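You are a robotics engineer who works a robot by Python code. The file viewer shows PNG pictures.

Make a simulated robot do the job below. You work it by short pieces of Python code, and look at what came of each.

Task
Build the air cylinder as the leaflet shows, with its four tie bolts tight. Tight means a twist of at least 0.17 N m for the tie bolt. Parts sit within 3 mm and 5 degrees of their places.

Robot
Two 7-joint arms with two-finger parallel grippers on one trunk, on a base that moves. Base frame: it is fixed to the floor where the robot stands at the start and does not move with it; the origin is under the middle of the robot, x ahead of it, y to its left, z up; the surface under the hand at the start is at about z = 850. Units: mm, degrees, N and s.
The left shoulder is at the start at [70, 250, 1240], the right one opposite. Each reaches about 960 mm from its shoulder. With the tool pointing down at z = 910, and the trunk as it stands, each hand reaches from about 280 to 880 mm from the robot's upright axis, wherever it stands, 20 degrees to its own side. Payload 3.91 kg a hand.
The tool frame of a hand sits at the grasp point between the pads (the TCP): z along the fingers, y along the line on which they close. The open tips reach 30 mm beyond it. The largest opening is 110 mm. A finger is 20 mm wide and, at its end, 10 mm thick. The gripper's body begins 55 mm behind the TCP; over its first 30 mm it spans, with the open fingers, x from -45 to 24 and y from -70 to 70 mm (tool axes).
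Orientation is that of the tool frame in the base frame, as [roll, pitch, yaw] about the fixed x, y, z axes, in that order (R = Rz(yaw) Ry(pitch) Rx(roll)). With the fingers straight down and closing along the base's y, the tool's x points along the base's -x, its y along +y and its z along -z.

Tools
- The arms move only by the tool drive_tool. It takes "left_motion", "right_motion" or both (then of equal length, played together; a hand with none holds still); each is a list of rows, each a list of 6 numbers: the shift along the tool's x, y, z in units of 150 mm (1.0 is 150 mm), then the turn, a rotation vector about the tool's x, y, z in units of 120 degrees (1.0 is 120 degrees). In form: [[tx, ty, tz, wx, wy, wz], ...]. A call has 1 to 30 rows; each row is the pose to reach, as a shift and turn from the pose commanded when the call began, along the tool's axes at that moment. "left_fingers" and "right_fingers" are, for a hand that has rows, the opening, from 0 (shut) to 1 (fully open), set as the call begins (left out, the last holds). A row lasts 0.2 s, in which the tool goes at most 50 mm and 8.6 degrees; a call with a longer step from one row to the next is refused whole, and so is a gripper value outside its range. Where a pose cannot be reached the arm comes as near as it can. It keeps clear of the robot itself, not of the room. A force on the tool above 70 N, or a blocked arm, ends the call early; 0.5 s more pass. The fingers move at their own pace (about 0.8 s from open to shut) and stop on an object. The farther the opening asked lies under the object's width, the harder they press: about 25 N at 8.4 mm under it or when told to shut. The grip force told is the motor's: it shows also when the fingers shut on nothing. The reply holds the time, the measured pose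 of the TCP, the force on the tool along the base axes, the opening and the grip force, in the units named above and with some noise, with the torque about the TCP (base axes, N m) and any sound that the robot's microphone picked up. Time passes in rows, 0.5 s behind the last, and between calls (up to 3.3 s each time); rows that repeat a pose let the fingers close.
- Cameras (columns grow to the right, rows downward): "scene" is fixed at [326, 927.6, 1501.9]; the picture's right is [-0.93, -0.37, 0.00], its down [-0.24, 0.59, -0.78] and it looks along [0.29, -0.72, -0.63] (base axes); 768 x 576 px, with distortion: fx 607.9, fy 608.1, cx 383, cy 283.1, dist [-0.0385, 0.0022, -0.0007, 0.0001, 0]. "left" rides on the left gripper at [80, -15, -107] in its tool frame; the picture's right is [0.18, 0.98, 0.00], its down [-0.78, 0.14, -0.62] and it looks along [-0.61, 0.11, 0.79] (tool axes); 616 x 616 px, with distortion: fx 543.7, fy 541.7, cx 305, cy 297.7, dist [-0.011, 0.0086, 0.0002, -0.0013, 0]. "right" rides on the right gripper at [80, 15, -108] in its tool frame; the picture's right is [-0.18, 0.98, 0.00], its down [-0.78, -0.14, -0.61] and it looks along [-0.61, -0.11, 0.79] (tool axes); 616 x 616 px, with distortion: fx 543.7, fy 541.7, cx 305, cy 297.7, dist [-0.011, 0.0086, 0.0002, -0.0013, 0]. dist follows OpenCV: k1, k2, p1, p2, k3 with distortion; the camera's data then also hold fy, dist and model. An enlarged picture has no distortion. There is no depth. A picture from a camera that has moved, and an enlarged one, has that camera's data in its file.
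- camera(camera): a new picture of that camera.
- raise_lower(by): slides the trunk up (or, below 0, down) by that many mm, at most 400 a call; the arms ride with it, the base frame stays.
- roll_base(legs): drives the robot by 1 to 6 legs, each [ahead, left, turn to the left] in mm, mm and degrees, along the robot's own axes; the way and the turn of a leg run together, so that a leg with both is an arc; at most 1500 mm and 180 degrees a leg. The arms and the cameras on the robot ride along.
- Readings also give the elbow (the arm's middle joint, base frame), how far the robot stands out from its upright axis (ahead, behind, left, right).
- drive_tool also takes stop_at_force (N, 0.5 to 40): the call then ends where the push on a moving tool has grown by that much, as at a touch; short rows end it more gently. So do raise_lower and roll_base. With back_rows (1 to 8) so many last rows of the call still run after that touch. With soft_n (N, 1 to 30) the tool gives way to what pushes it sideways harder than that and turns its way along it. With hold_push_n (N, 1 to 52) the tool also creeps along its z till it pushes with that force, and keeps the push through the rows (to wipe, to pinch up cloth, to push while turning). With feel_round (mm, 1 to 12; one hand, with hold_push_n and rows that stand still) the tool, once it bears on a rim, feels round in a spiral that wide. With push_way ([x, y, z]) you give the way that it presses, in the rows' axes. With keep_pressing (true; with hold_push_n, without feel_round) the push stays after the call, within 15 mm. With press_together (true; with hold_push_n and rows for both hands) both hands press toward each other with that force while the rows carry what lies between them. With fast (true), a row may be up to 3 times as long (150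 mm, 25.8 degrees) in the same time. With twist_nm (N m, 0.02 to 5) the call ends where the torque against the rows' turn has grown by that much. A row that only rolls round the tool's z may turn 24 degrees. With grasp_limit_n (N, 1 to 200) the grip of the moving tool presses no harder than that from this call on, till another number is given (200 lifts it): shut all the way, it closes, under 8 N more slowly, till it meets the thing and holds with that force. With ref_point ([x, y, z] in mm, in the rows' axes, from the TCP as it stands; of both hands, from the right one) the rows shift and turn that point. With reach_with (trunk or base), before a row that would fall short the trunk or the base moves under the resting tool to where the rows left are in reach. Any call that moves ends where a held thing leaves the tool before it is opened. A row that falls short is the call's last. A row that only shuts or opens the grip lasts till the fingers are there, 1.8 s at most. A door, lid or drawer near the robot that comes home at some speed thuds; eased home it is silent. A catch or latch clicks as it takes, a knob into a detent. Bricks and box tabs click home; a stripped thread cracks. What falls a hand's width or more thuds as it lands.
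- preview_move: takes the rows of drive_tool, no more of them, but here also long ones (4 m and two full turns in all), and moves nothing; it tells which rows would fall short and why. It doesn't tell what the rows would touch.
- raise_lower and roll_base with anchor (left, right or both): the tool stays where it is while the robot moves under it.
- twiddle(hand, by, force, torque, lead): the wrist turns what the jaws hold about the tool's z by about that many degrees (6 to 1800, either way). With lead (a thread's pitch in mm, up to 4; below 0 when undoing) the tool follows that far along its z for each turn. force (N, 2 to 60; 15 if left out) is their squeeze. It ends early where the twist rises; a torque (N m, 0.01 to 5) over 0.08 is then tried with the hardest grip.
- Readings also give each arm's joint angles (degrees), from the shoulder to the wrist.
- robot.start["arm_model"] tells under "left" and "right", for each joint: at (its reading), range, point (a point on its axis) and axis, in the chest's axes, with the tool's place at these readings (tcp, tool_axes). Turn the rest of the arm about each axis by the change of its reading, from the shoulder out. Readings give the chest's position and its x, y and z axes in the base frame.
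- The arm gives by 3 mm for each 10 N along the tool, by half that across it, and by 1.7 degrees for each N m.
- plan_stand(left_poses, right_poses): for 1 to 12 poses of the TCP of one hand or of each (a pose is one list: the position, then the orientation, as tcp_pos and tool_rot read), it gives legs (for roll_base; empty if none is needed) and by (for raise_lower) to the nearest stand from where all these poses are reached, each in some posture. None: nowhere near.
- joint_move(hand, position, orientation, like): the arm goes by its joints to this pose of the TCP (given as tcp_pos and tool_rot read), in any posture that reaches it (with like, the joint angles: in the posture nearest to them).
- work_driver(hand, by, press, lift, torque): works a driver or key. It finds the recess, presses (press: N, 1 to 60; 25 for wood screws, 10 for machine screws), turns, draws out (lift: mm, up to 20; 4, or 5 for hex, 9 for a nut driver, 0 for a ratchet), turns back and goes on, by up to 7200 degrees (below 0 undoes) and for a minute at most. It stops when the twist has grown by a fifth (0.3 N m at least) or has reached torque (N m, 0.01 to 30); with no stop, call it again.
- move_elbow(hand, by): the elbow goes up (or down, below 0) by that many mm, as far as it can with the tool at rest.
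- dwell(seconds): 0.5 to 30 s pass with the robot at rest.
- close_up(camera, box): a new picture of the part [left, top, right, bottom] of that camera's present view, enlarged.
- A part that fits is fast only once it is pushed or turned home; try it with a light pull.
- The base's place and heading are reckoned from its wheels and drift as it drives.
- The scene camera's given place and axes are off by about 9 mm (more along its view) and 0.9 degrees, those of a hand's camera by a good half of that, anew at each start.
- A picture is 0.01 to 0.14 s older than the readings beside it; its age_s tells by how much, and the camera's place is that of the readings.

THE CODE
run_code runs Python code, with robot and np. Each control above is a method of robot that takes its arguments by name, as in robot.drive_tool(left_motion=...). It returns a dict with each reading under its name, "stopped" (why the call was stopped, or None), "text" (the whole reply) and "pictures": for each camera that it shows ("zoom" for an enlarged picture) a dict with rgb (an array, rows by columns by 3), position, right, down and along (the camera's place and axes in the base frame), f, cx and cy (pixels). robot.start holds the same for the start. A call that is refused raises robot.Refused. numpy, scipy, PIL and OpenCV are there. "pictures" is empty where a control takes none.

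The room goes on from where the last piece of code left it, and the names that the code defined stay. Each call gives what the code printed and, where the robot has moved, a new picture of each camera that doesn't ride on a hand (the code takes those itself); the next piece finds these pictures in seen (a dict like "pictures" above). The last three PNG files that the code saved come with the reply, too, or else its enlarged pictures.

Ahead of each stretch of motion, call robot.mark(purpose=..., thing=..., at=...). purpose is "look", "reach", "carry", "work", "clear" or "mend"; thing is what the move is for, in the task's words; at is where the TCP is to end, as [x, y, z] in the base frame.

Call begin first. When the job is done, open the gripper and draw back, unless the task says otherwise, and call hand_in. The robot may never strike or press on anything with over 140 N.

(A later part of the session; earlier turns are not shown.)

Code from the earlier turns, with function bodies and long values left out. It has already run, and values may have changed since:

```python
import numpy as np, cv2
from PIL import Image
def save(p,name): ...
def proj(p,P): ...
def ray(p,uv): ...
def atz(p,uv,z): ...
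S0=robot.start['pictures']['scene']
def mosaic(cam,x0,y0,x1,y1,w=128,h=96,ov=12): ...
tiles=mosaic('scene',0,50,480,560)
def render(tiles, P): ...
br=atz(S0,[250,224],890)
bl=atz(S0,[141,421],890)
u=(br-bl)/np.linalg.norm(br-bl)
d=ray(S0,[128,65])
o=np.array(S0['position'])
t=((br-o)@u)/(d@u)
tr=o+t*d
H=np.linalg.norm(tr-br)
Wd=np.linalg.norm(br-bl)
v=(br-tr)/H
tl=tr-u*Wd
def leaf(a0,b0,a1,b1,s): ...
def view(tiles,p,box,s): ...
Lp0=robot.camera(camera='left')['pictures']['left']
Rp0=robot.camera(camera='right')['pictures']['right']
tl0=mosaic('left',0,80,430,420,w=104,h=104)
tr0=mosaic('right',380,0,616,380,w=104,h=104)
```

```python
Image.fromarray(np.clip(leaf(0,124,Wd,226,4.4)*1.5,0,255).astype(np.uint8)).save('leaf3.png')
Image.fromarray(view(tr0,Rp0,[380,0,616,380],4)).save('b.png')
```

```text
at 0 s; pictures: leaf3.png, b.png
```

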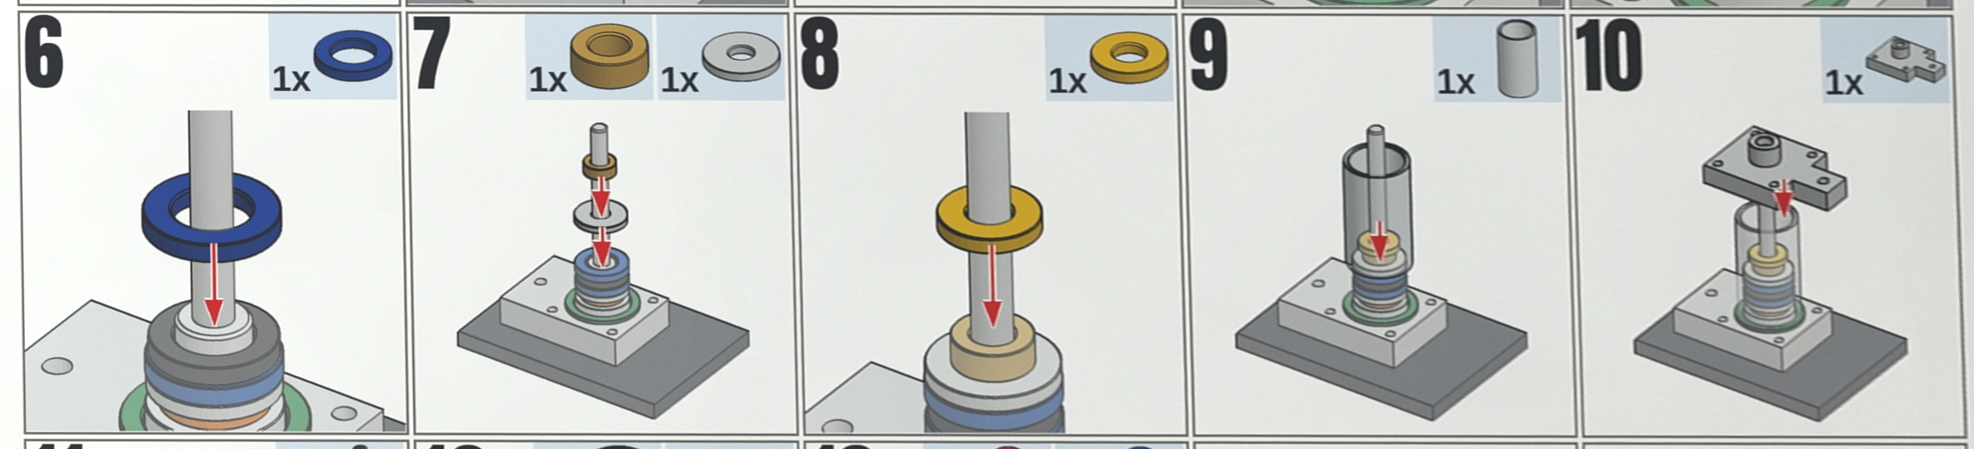

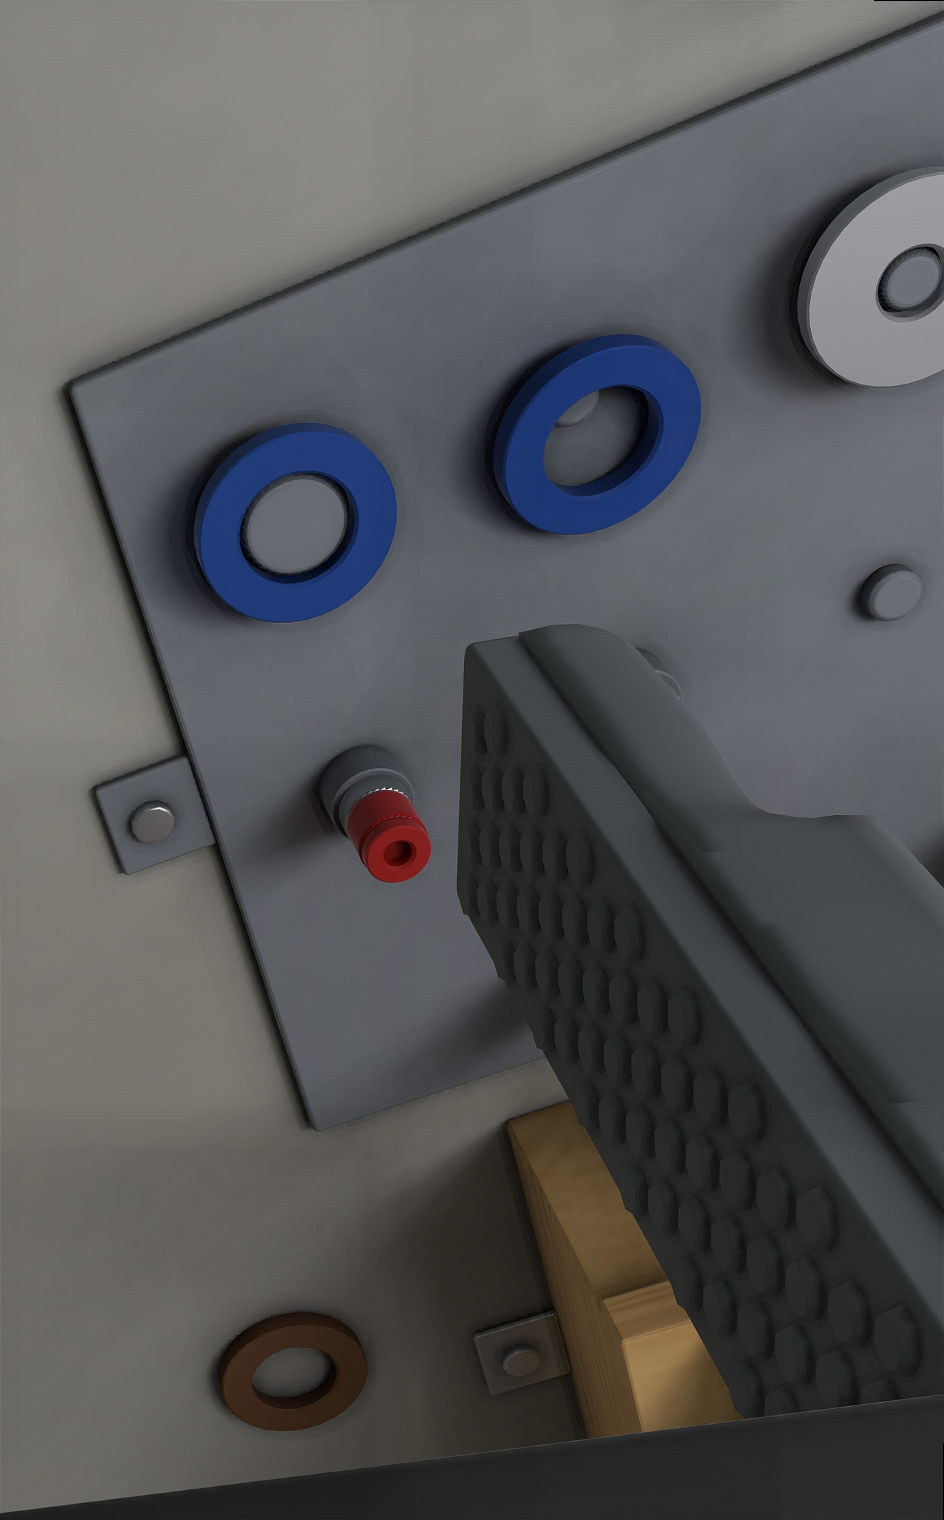

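```python
from scipy.spatial.transform import Rotation as Rot
from scipy.optimize import least_squares
def pa(d,box,s): return {k:np.array(box[:2])+np.array(v)/s for k,v in d.items()}
oS=pa(dict(h1=(1120,725),h2=(1324,755),h3=(1076,864),h4=(1289,897),port=(1159,962),boss=(1203,772),blue1=(856,392),blue2=(790,532),washer=(783,656),red=(614,797),black=(677,1021),t1=(275,860),t2=(477,888),t3=(199,1010),t4=(409,1041),tport=(262,1113),tboss=(332,901),rfit=(623,319),bfit=(578,436),b1=(329,93),b2=(275,193),b3=(217,301),b4=(154,420),mc1=(1005,378),ms1=(688,327),speg=(541,646),fpeg=(487,795),pc1=(886,1080),pc2=(1386,1162)),[220,190],6)
oS.update(pa(dict(brass=(779,470),cap=(739,575),orange=(969,641),yellow=(590,870),green=(888,941),rod=(158,374),tubet=(390,339),tubeb=(461,590),epeg=(1036,410),ms2=(518,1170),mc3=(55,1045),mc2=(1050,1182)),[150,330],6))
oL=pa(dict(black=(612,852),epeg=(913,829),orange=(1203,822),green=(1517,799),brass=(1052,996),cap=(1200,1009),yellow=(1478,1004),red=(322,968),t2=(538,1067),t4=(759,1067),t3=(791,1218),tport=(891,1145),tboss=(654,1192),h4=(165,320),ms2=(1736,963),mc2=(1693,612),mc3=(1678,1248),tubeb=(1230,1158),fpeg=(360,1058),pc1=(592,649),pc2=(487,108)),[0,110],4.5)
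oR=pa(dict(blue1=(299,526),blue2=(603,440),washer=(915,283),rfit=(398,853),ms1=(153,822),mc1=(73,385),speg=(893,593)),[380,0],4)
def corr(p,c):
    R=np.stack([p['right'],p['down'],p['along']],1); U,_,Vt=np.linalg.svd(R); R=U@Vt
    q=dict(p); R2=R@Rot.from_rotvec(np.radians(c[3:6])).as_matrix()
    q['position']=np.asarray(p['position'])+R@c[:3]; q['right'],q['down'],q['along']=R2.T
    return q
def tri(prs):
    A=np.zeros((3,3));b=np.zeros(3)
    for p,uv in prs:
        d=ray(p,uv);M=np.eye(3)-np.outer(d,d);A+=M;b+=M@np.asarray(p['position'])
    return np.linalg.solve(A,b)
names=[k for k in oS if k in oL or k in oR]
X0=np.array([tri([(S0,oS[k])]+([(Lp0,oL[k])] if k in oL else [(Rp0,oR[k])])) for k in names])
def res(x):
    cs,cl,cr=x[:6],x[6:12],x[12:18];X=x[18:].reshape(-1,3);r=[]
    for p,o in((corr(S0,cs),oS),(corr(Lp0,cl),oL),(corr(Rp0,cr),oR)):
        for i,k in enumerate(names):
            if k in o: r+=list((proj(p,X[i])-o[k])/0.3)
    r+=list(cs/[5,5,8,.5,.5,.5])+list(cl/[3,3,3,.3,.3,.3])+list(cr/[3,3,3,.3,.3,.3])
    z={k:X[i,2] for i,k in enumerate(names)}
    r+=[(z['mc1']-z['mc2'])/.3,(z['mc3']-z['mc2'])/.3,(z['ms1']-z['ms2'])/.3,(z['t2']-z['t4'])/.3,(z['pc1']-z['pc2'])/.3]
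    return np.array(r)
s=least_squares(res,np.r_[np.zeros(18),X0.ravel()])
np.set_printoptions(precision=2,suppress=True,linewidth=160)
print(s.x[:18].reshape(3,6),np.sqrt(np.mean(s.fun**2)))
for k,a,b in zip(names,X0,s.x[18:].reshape(-1,3)): print(k,a,b)
CS=s.x[:6]; P={k:b for k,b in zip(names,s.x[18:].reshape(-1,3))}
Sc=corr(S0,CS)
for k in ['h1','h2','h3','h4','port']: print(k,atz(Sc,oS[k],P['h4'][2]))
```

```text
[[ 1.68 -0.61 -2.76  0.09  0.02  0.44]
 [ 0.02  1.6  -0.48  0.09 -0.06 -0.01]
 [-0.18 -1.33  1.21  0.11  0.   -0.14]] 0.2812166353086726
h4 [490.73 315.86 884.39] [489.33 316.69 887.79]
blue1 [680.23 142.77 864.92] [677.37 141.57 867.62]
blue2 [674.59 204.05 859.92] [672.29 202.41 862.14]
washer [652.13 258.66 864.73] [650.26 256.72 866.39]
red [669.85 323.04 862.17] [667.82 323.46 866.04]
black [618.74 391.96 866.11] [617.48 391.91 869.22]
t2 [680.19 376.55 874.83] [678.79 376.34 878.14]
t3 [722.41 437.45 874.23] [721.29 436.86 877.28]
t4 [670.8  428.23 874.91] [669.59 427.87 878.11]
tport [691.51 460.67 874.7 ] [690.67 460.03 877.5 ]
tboss [701.34 407.28 890.54] [699.86 406.96 893.87]
rfit [747.77 158.58 884.33] [744.58 157.3  887.34]
mc1 [649.23 101.39 850.06] [646.44 100.55 852.93]
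ms1 [750.87 111.92 849.68] [747.59 111.13 853.14]
speg [720.62 268.83 854.78] [718.31 266.87 856.72]
fpeg [705.37 327.16 854.62] [703.4  327.34 858.52]
pc1 [566.54 387.23 861.88] [565.27 387.41 865.28]
pc2 [448.11 370.03 863.75] [447.59 369.98 865.34]
brass [648.75 494.12 861.15] [648.28 493.47 863.47]
cap [637.77 528.94 870.96] [637.53 528.22 873.02]
orange [586.67 522.34 865.58] [586.53 521.73 867.47]
yellow [636.15 596.08 857.  ] [636.55 595.26 858.51]
green [569.99 590.84 862.51] [570.34 590.21 863.82]
tubeb [700.65 544.79 855.03] [700.67 543.83 857.11]
epeg [602.64 458.23 862.62] [602.02 457.79 865.08]
ms2 [616.43 655.85 852.05] [617.22 655.13 853.13]
mc3 [715.8  667.69 852.07] [717.01 666.66 853.01]
mc2 [521.13 619.75 851.9 ] [521.63 619.28 852.94]
h1 [548.29 272.99 887.79]
h2 [496.62 265.12 887.79]
h3 [541.   324.63 887.79]
h4 [489.23 316.8  887.79]
port [511.12 348.75 887.79]
at 0 s; pictures: none, as the robot has not moved
```

```python
CL=s.x[6:12].copy(); CR=s.x[12:18].copy()
tS=[corr(t,CS) for t in tiles]; tL=[corr(t,CL) for t in tl0]; tR=[corr(t,CR) for t in tr0]
def topview(ts,c,half,sc,grid=5):
    a=np.arange(-half,half,1/sc); A,B=np.meshgrid(a,a)
    # picture right = -y, up = +x
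    Pp=np.stack([c[0]-B,c[1]-A,np.full_like(A,c[2])],-1)
    im=render(ts,Pp).copy()
    return im
def sideview(ts,c,half,z0,z1,sc):
    o=np.asarray(ts[0]['position']); d=np.array([c[0]-o[0],c[1]-o[1],0]); d/=np.linalg.norm(d); u=np.array([d[1],-d[0],0])
    A,Z=np.meshgrid(np.arange(-half,half,1/sc),np.arange(z1,z0,-1/sc))
    Pp=np.array([c[0],c[1],0])+A[...,None]*u+Z[...,None]*np.array([0,0,1.])
    im=render(ts,Pp).copy()
    for z in np.arange(np.ceil(z0/5)*5,z1,5):
        y=int(round((z1-z)*sc)); cv2.line(im,(0,y),(12 if z%10 else 24,y),(255,255,0),1)
        if z%10==0: cv2.putText(im,str(int(z)),(26,y+4),0,0.4,(255,255,0),1)
    return im
def ticks(im,half,sc):
    n=im.shape[0]
    for t in range(-int(half)//5*5,int(half)+1,5):
        x=int(round((t+half)*sc)); L=6 if t%10==0 else 3
        cv2.line(im,(x,n//2-L),(x,n//2+L),(255,255,0),1); cv2.line(im,(n//2-L,x),(n//2+L,x),(255,255,0),1)
    return im
ks=['green','orange','black','blue1','washer','brass','yellow','red','cap','blue2']
rows=[]
for grp in (ks[:5],ks[5:]):
    rows.append(np.hstack([ticks(topview(tS,P[k],30,6),30,6) for k in grp]))
    rows.append(np.hstack([ticks(topview(tL if k in oL else tR,P[k],30,6),30,6) for k in grp]))
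Image.fromarray(np.vstack(rows)).save('a.png')
Image.fromarray(topview(tS,[640,390,853],330,2.2)).save('b.png')
```

```text
at 0 s; pictures: a.png, b.png
```

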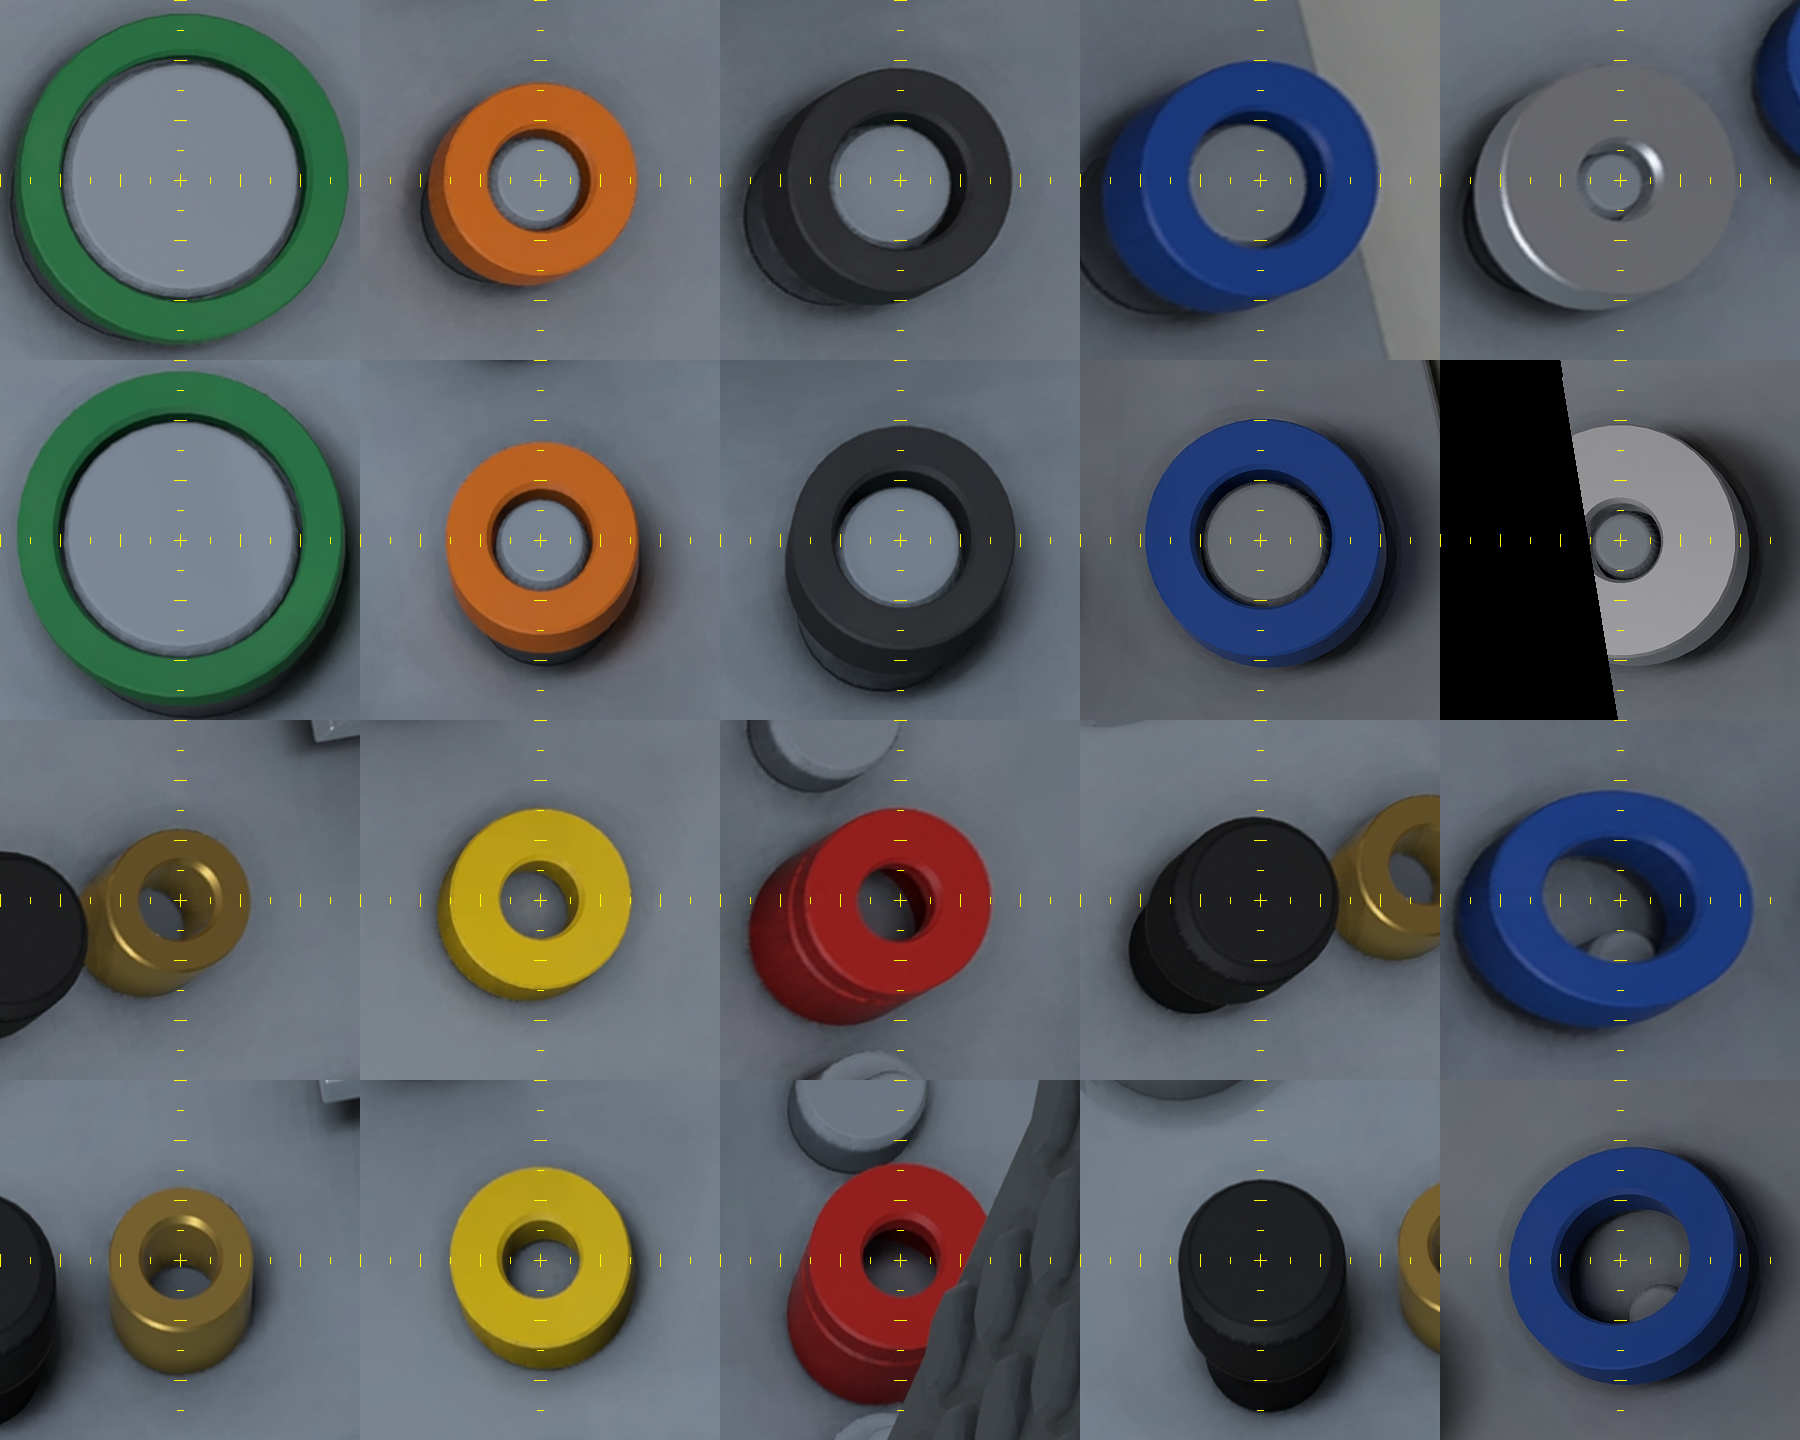

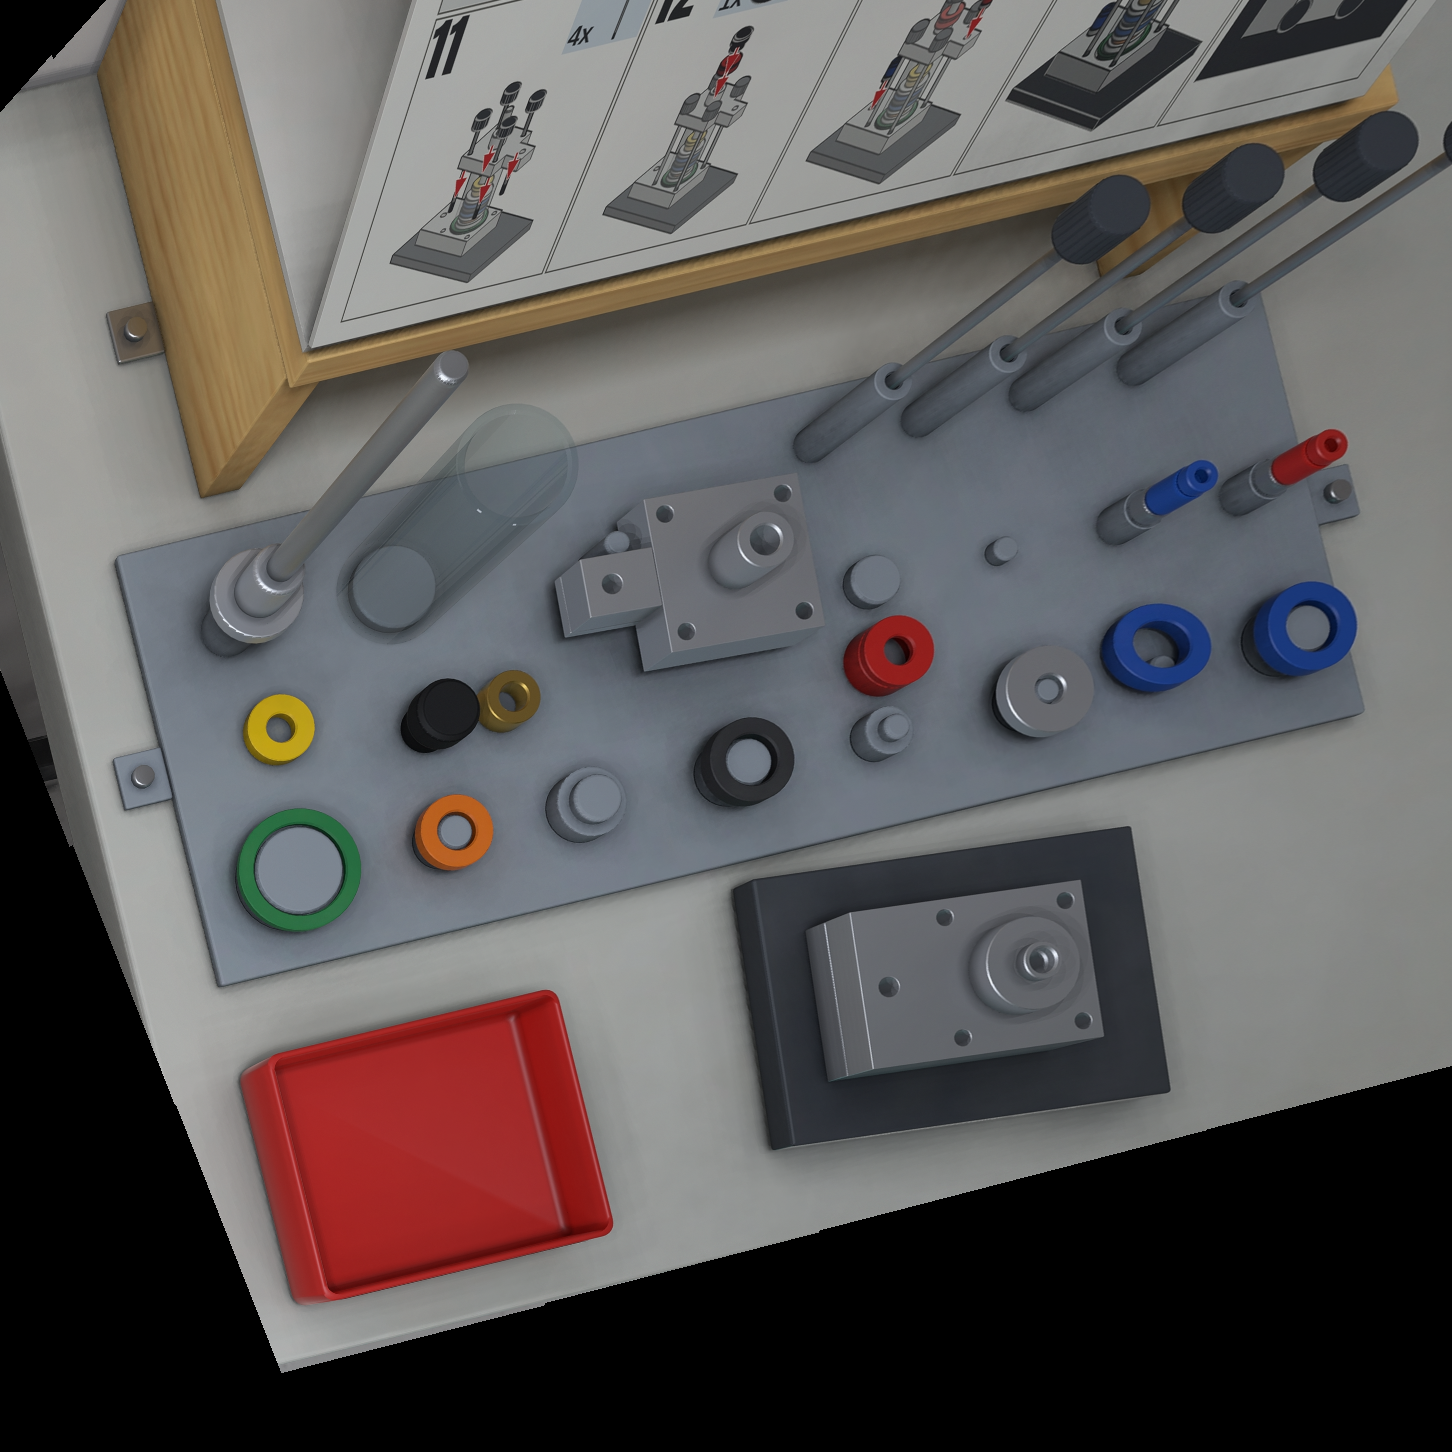

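```python
def tv(px,c=(640,390),half=330,sc=2.2): return np.array([c[0]-(px[1]/sc-half),c[1]-(px[0]/sc-half)])
def hgt(p,uv,xy):
    d=ray(p,uv);o=np.asarray(p['position']);t=((np.asarray(xy[:2])-o[:2])@d[:2])/(d[:2]@d[:2]); return o+t*d
Lc=corr(Lp0,CL); Rc=corr(Rp0,CR)
fl=tri([(Sc,np.array([150,330])+np.array([313,811])/6),(Lc,np.array([0,110])+np.array([1530,1216])/4.5)]); print('flange',fl)
print('rod top',hgt(Sc,oS['rod'],fl)); print('tube top',hgt(Sc,oS['tubet'],P['tubeb']))
bb=[tv(p) for p in[(1133,370),(1026,394),(919,420),(811,445)]]
for k,b in zip(['b1','b2','b3','b4'],bb): print(k,b,hgt(Sc,oS[k],b))
print('bfit',tv((1115,527)),atz(Sc,oS['bfit'],P['rfit'][2]))
C=np.array([518.8,294.8]); print('boss',hgt(Sc,oS['boss'],C))
ims=[sideview(tS,c,32,840,1030,5) for c in (fl,P['tubeb'],bb[3],P['rfit'],C,P['tboss'])]
Image.fromarray(np.hstack(ims)).save('a.png')
r=robot.close_up(camera='scene',box=[440,60,768,380]); save(r['pictures']['zoom'],'b.png')
```

```text
flange [682.83 616.91 882.54]
rod top [ 683.69  617.92 1015.39]
tube top [700.96 544.12 939.3 ]
b1 [801.82 205.  ] [802.89 205.71 979.55]
b2 [790.91 253.64] [791.6  254.12 979.56]
b3 [779.09 302.27] [779.91 302.87 980.  ]
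b4 [767.73 351.36] [768.21 351.73 980.1 ]
bfit [730.45 213.18] [731.41 213.02 887.34]
boss [519.   294.86 899.95]
at 0 s; pictures: a.png, b.png
```

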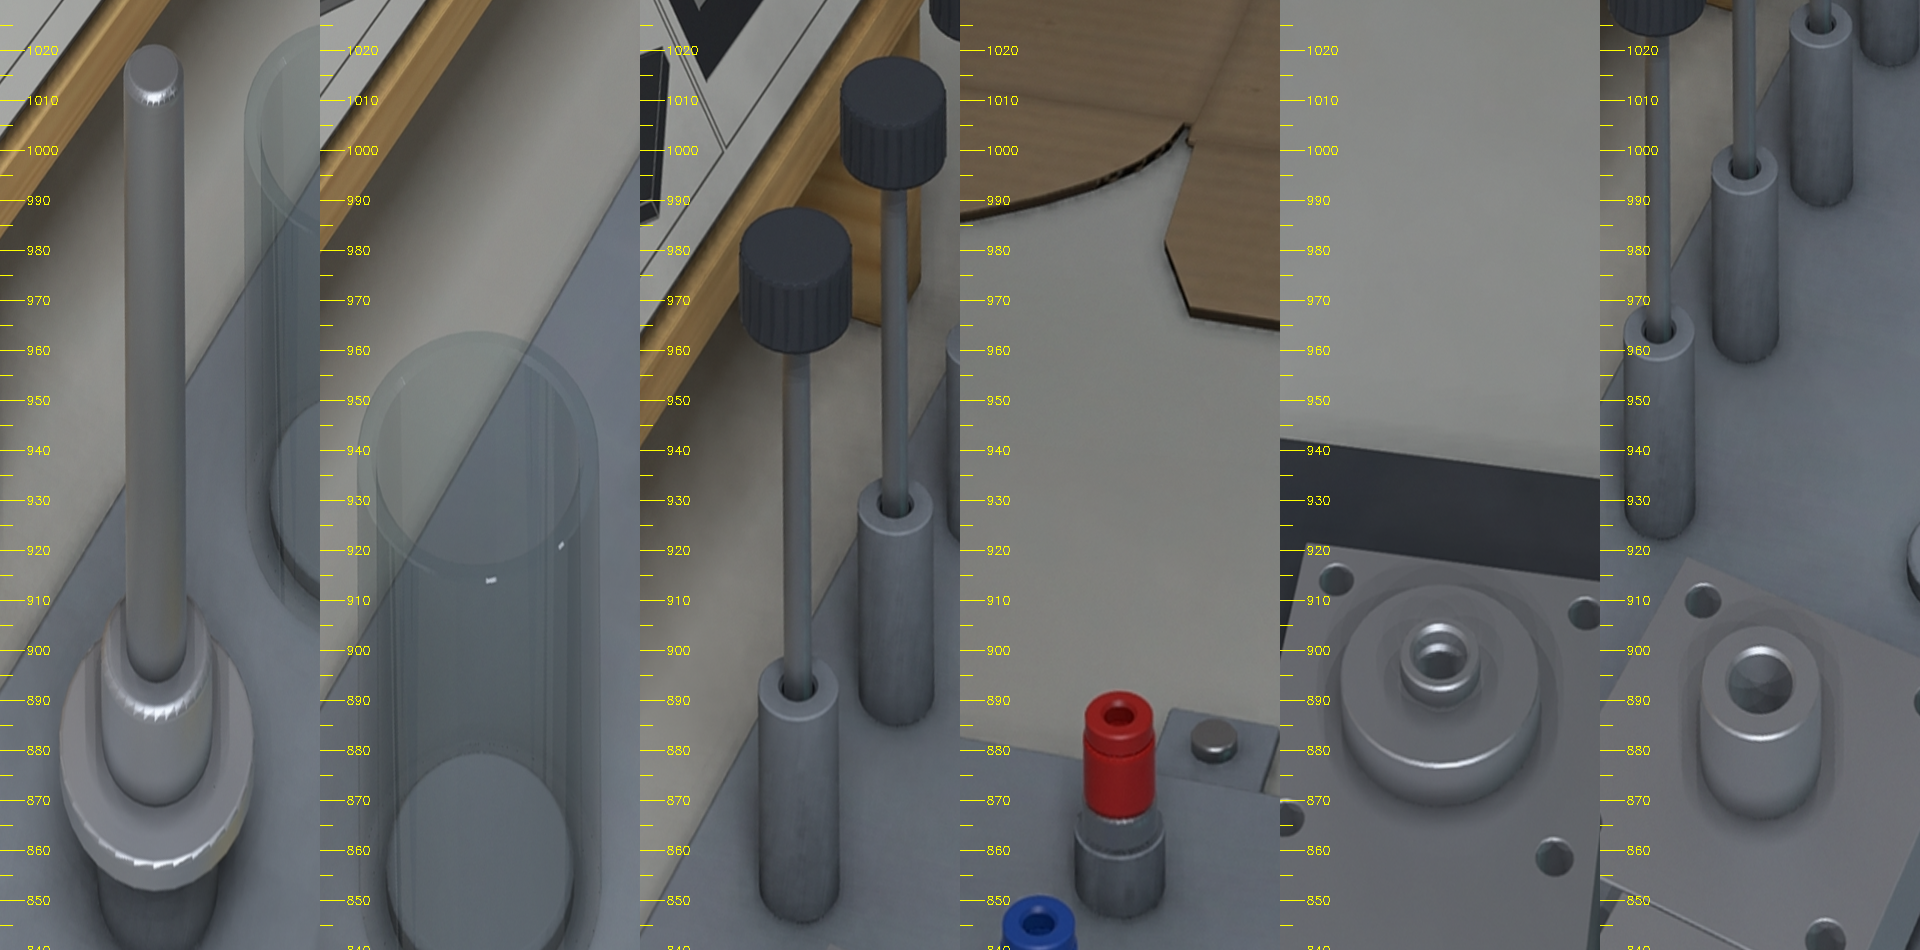

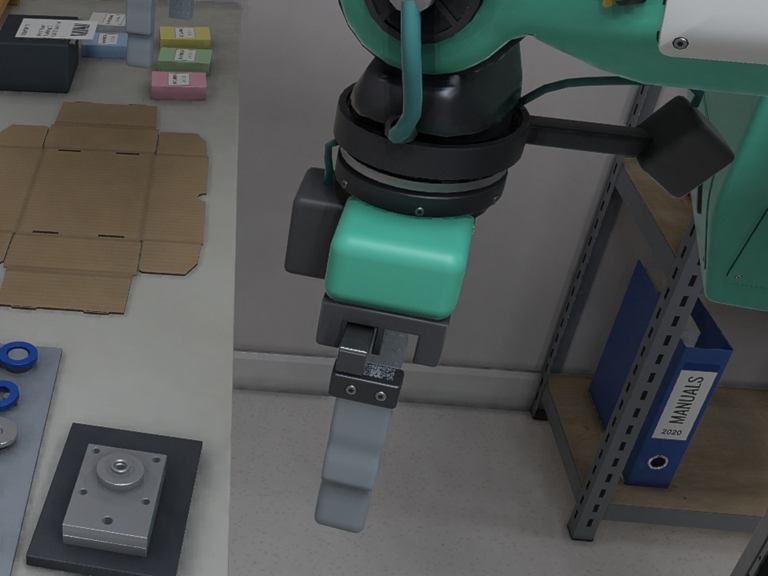

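```python
def Rm(rpy): return Rot.from_euler('xyz',rpy,degrees=True).as_matrix()
tg=[corr(t,CS) for t in mosaic('scene',500,40,768,370,w=160,h=120)]
p0=np.array(robot.start['left_tcp_pos']);R0=Rm(robot.start['left_tool_rot'])
def toolview(ts,p,R,y,sc=4):
    X,Z=np.meshgrid(np.arange(-80,130,1/sc),np.arange(-200,60,1/sc))
    im=render(ts,p+X[...,None]*R[:,0]+Z[...,None]*R[:,2]+y*R[:,1]).copy()
    for x in range(-80,130,20):
        cv2.line(im,(int((x+80)*sc),0),(int((x+80)*sc),im.shape[0]),(255,255,0),1);cv2.putText(im,str(x),(int((x+80)*sc)+2,12),0,.45,(255,255,0),1)
    for z in range(-200,60,20):
        cv2.line(im,(0,int((z+200)*sc)),(im.shape[1],int((z+200)*sc)),(255,255,0),1);cv2.putText(im,str(z),(2,int((z+200)*sc)-2),0,.45,(255,255,0),1)
    return im
Image.fromarray(np.hstack([toolview(tg,p0,R0,-15),toolview(tg,p0,R0,65)])).save('a.png')
tf=mosaic('left',0,130,150,380,w=104,h=104)+mosaic('left',470,200,616,440,w=104,h=104)
ims=[]
for y in(-55,55):
    sc=8
    X,Z=np.meshgrid(np.arange(-25,25,1/sc),np.arange(-30,45,1/sc))
    im=render([corr(t,CL) for t in tf],p0+X[...,None]*R0[:,0]+Z[...,None]*R0[:,2]+y*R0[:,1]).copy()
    cv2.rectangle(im,(15*sc,0),(35*sc,60*sc),(255,255,0),1); ims.append(im)
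Image.fromarray(np.hstack(ims)).save('b.png')
```

```text
at 0 s; pictures: a.png, b.png
```

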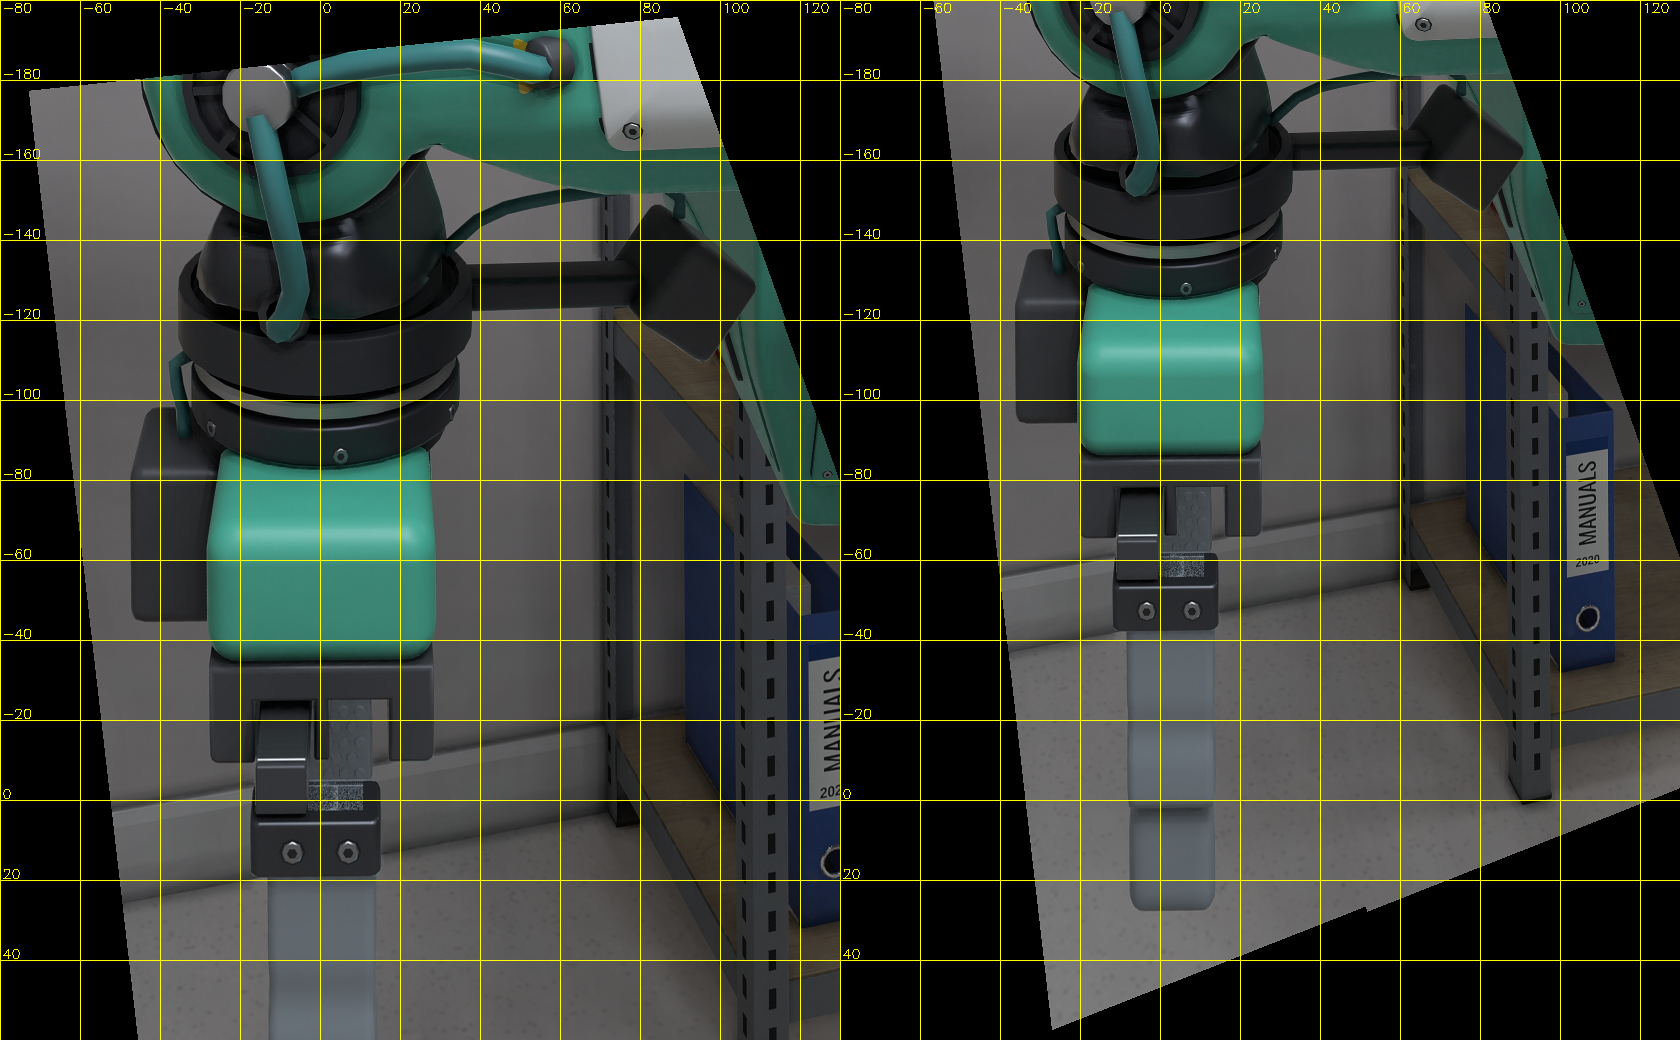

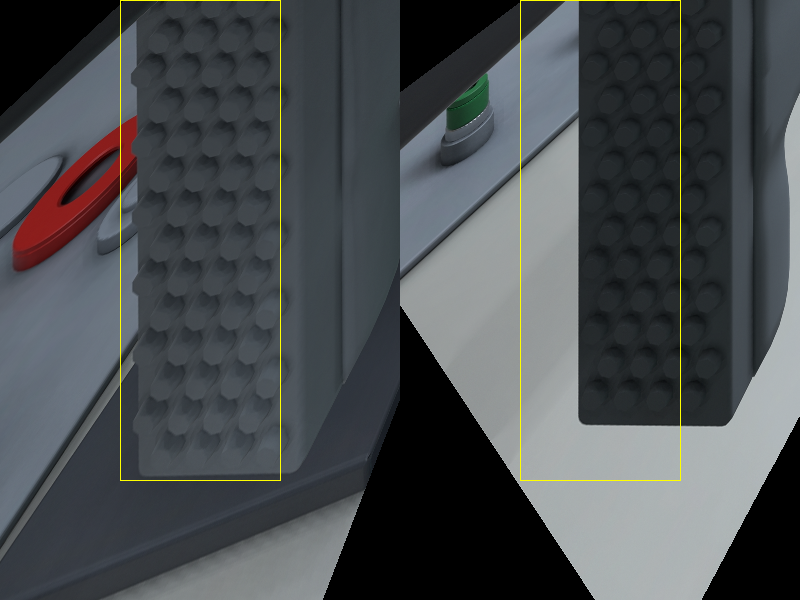

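```python
from scipy.spatial.transform import Slerp
for i in range(3):
    p=robot.camera(camera='left')['pictures']['left']; print(np.round(p['position'],2),np.round(np.array(p['along'])*1000,1),np.round(np.array(p['right'])*1000,1))
ST=dict(robot.start)
def RR(psi,th=0): return Rm([180,-th,psi])
def cur(h='left'): return np.array(ST[h+'_tcp_pos'],float),Rm(ST[h+'_tool_rot'])
def rows_from(poses,h='left'):
    p,R=cur(h); return [list(map(float,np.r_[R.T@(q-p)/150,np.degrees(Rot.from_matrix(R.T@Q).as_rotvec())/120])) for q,Q in poses]
def plan(wps,h='left',v=42,w=7.8,blend=25,ease=True):
    # wps: list of (pos,R); corners are rounded, speed eases in and out
    p,R=cur(h); Ps=[p]+[np.array(a,float) for a,b in wps]; Rs=Rot.from_matrix([R]+[b for a,b in wps])
    d=[max(np.linalg.norm(Ps[i+1]-Ps[i])/v,np.degrees((Rs[i].inv()*Rs[i+1]).magnitude())/w,1e-3) for i in range(len(wps))]
    T=np.r_[0,np.cumsum(d)]; sl=Slerp(T,Rs); Ps=np.array(Ps)
    pos=lambda t:np.array([np.interp(t,T,Ps[:,k]) for k in range(3)])
    L=T[-1]; n=int(np.ceil(L+(1.0 if ease else 0))); n=max(n,2)
    sp=np.ones(n)
    if ease and n>2: sp[0]=.6; sp[-1]=.4
    ts=np.minimum(np.cumsum(sp)/sp.sum()*L,L); out=[]
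    for t in ts:
        b=min(blend/v,t,L-t); out.append((np.mean([pos(t+e) for e in np.linspace(-b,b,7)],0),sl(t).as_matrix()))
    return out
def show(r,h='left'):
    print('t',r['time'],'stop',r['stopped'],'| pos',r[h+'_tcp_pos'],'rot',r[h+'_tool_rot'],'F',r[h+'_wrist_force'],'T',r[h+'_torque'],'open',r[h+'_opening'],'grip',r[h+'_grasp_force'],'q',r[h+'_joint angles'])
    known=('time','left_','right_','trunk travel','robot x','stands out','chest')
    for l in r['text'].split('\n'):
        if not l.startswith(known): print('   >',l)
def drive(rows,f=None,h='left',**kw):
    a={h+'_motion':rows}
    if f is not None: a[h+'_fingers']=float(np.clip(f/110,0,1))
    r=robot.drive_tool(**a,**kw); ST.update(r); show(r,h); return r
def go(wps,f=None,h='left',v=42,w=7.8,blend=25,ease=True,**kw):
    return drive(rows_from(plan(wps,h,v,w,blend,ease),h),f,h,**kw)
def prev(wps,h='left'):
    r=robot.preview_move(**{h+'_motion':rows_from([(np.array(a,float),b) for a,b in wps],h)}); print(r['text']); return r
prev([([570,590,900],RR(180)),([519,295,920],RR(180)),([683,617,1030],RR(180)),([519,295,1060],RR(180)),([677,160,890],RR(270,28)),([519,305,1080],RR(270,28)),([519,305,930],RR(270,28)),([682,208,885],RR(210,20)),([803,205,1000],RR(180)),([803,205,1100],RR(180))]);
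```

```text
[ 252.6  500.7 1301.7] [ 604.4  108.7 -789.2] [-177.9  984.    -0.6]
[ 252.6  500.7 1301.7] [ 604.4  108.7 -789.2] [-177.9  984.    -0.6]
[ 252.6  500.7 1301.7] [ 604.4  108.7 -789.2] [-177.9  984.    -0.6]
every row is in reach
at 0 s; pictures: scene
```

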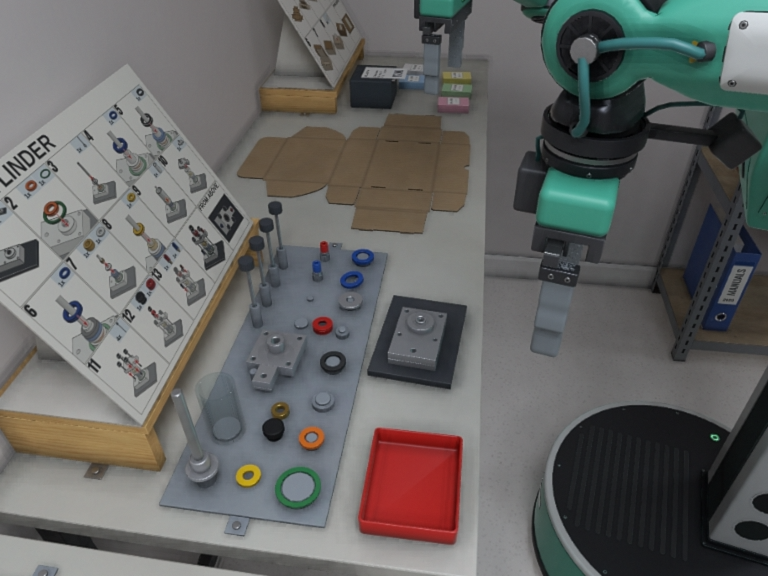

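```python
robot.mark(purpose='reach',thing='green gasket ring',at=[568,590,892])
r=go([([566,590,985],RR(180))],f=70)
Lp1=robot.camera(camera='left')['pictures']['left']; ST1=dict(ST)
tl1=mosaic('left',0,0,616,440,w=160,h=160)
Image.fromarray(view(tl1,Lp1,[0,0,616,440],3)).save('a.png')
```

```text
t 2.4 stop None | pos [565.2, 590.9, 982.9] rot [-179.8, -0.2, 179.9] F [0.1, 0.4, -0.5] T [-0.01, 0.02, 0.0] open 69.8 grip 0.0 q [-50.1, 118.4, 20.6, 84.2, 114.1, -61.0, 5.0]
   > left joints allow a turn about the tool's z of: [180.0, -190.0]
at 2 s; pictures: scene, a.png
```

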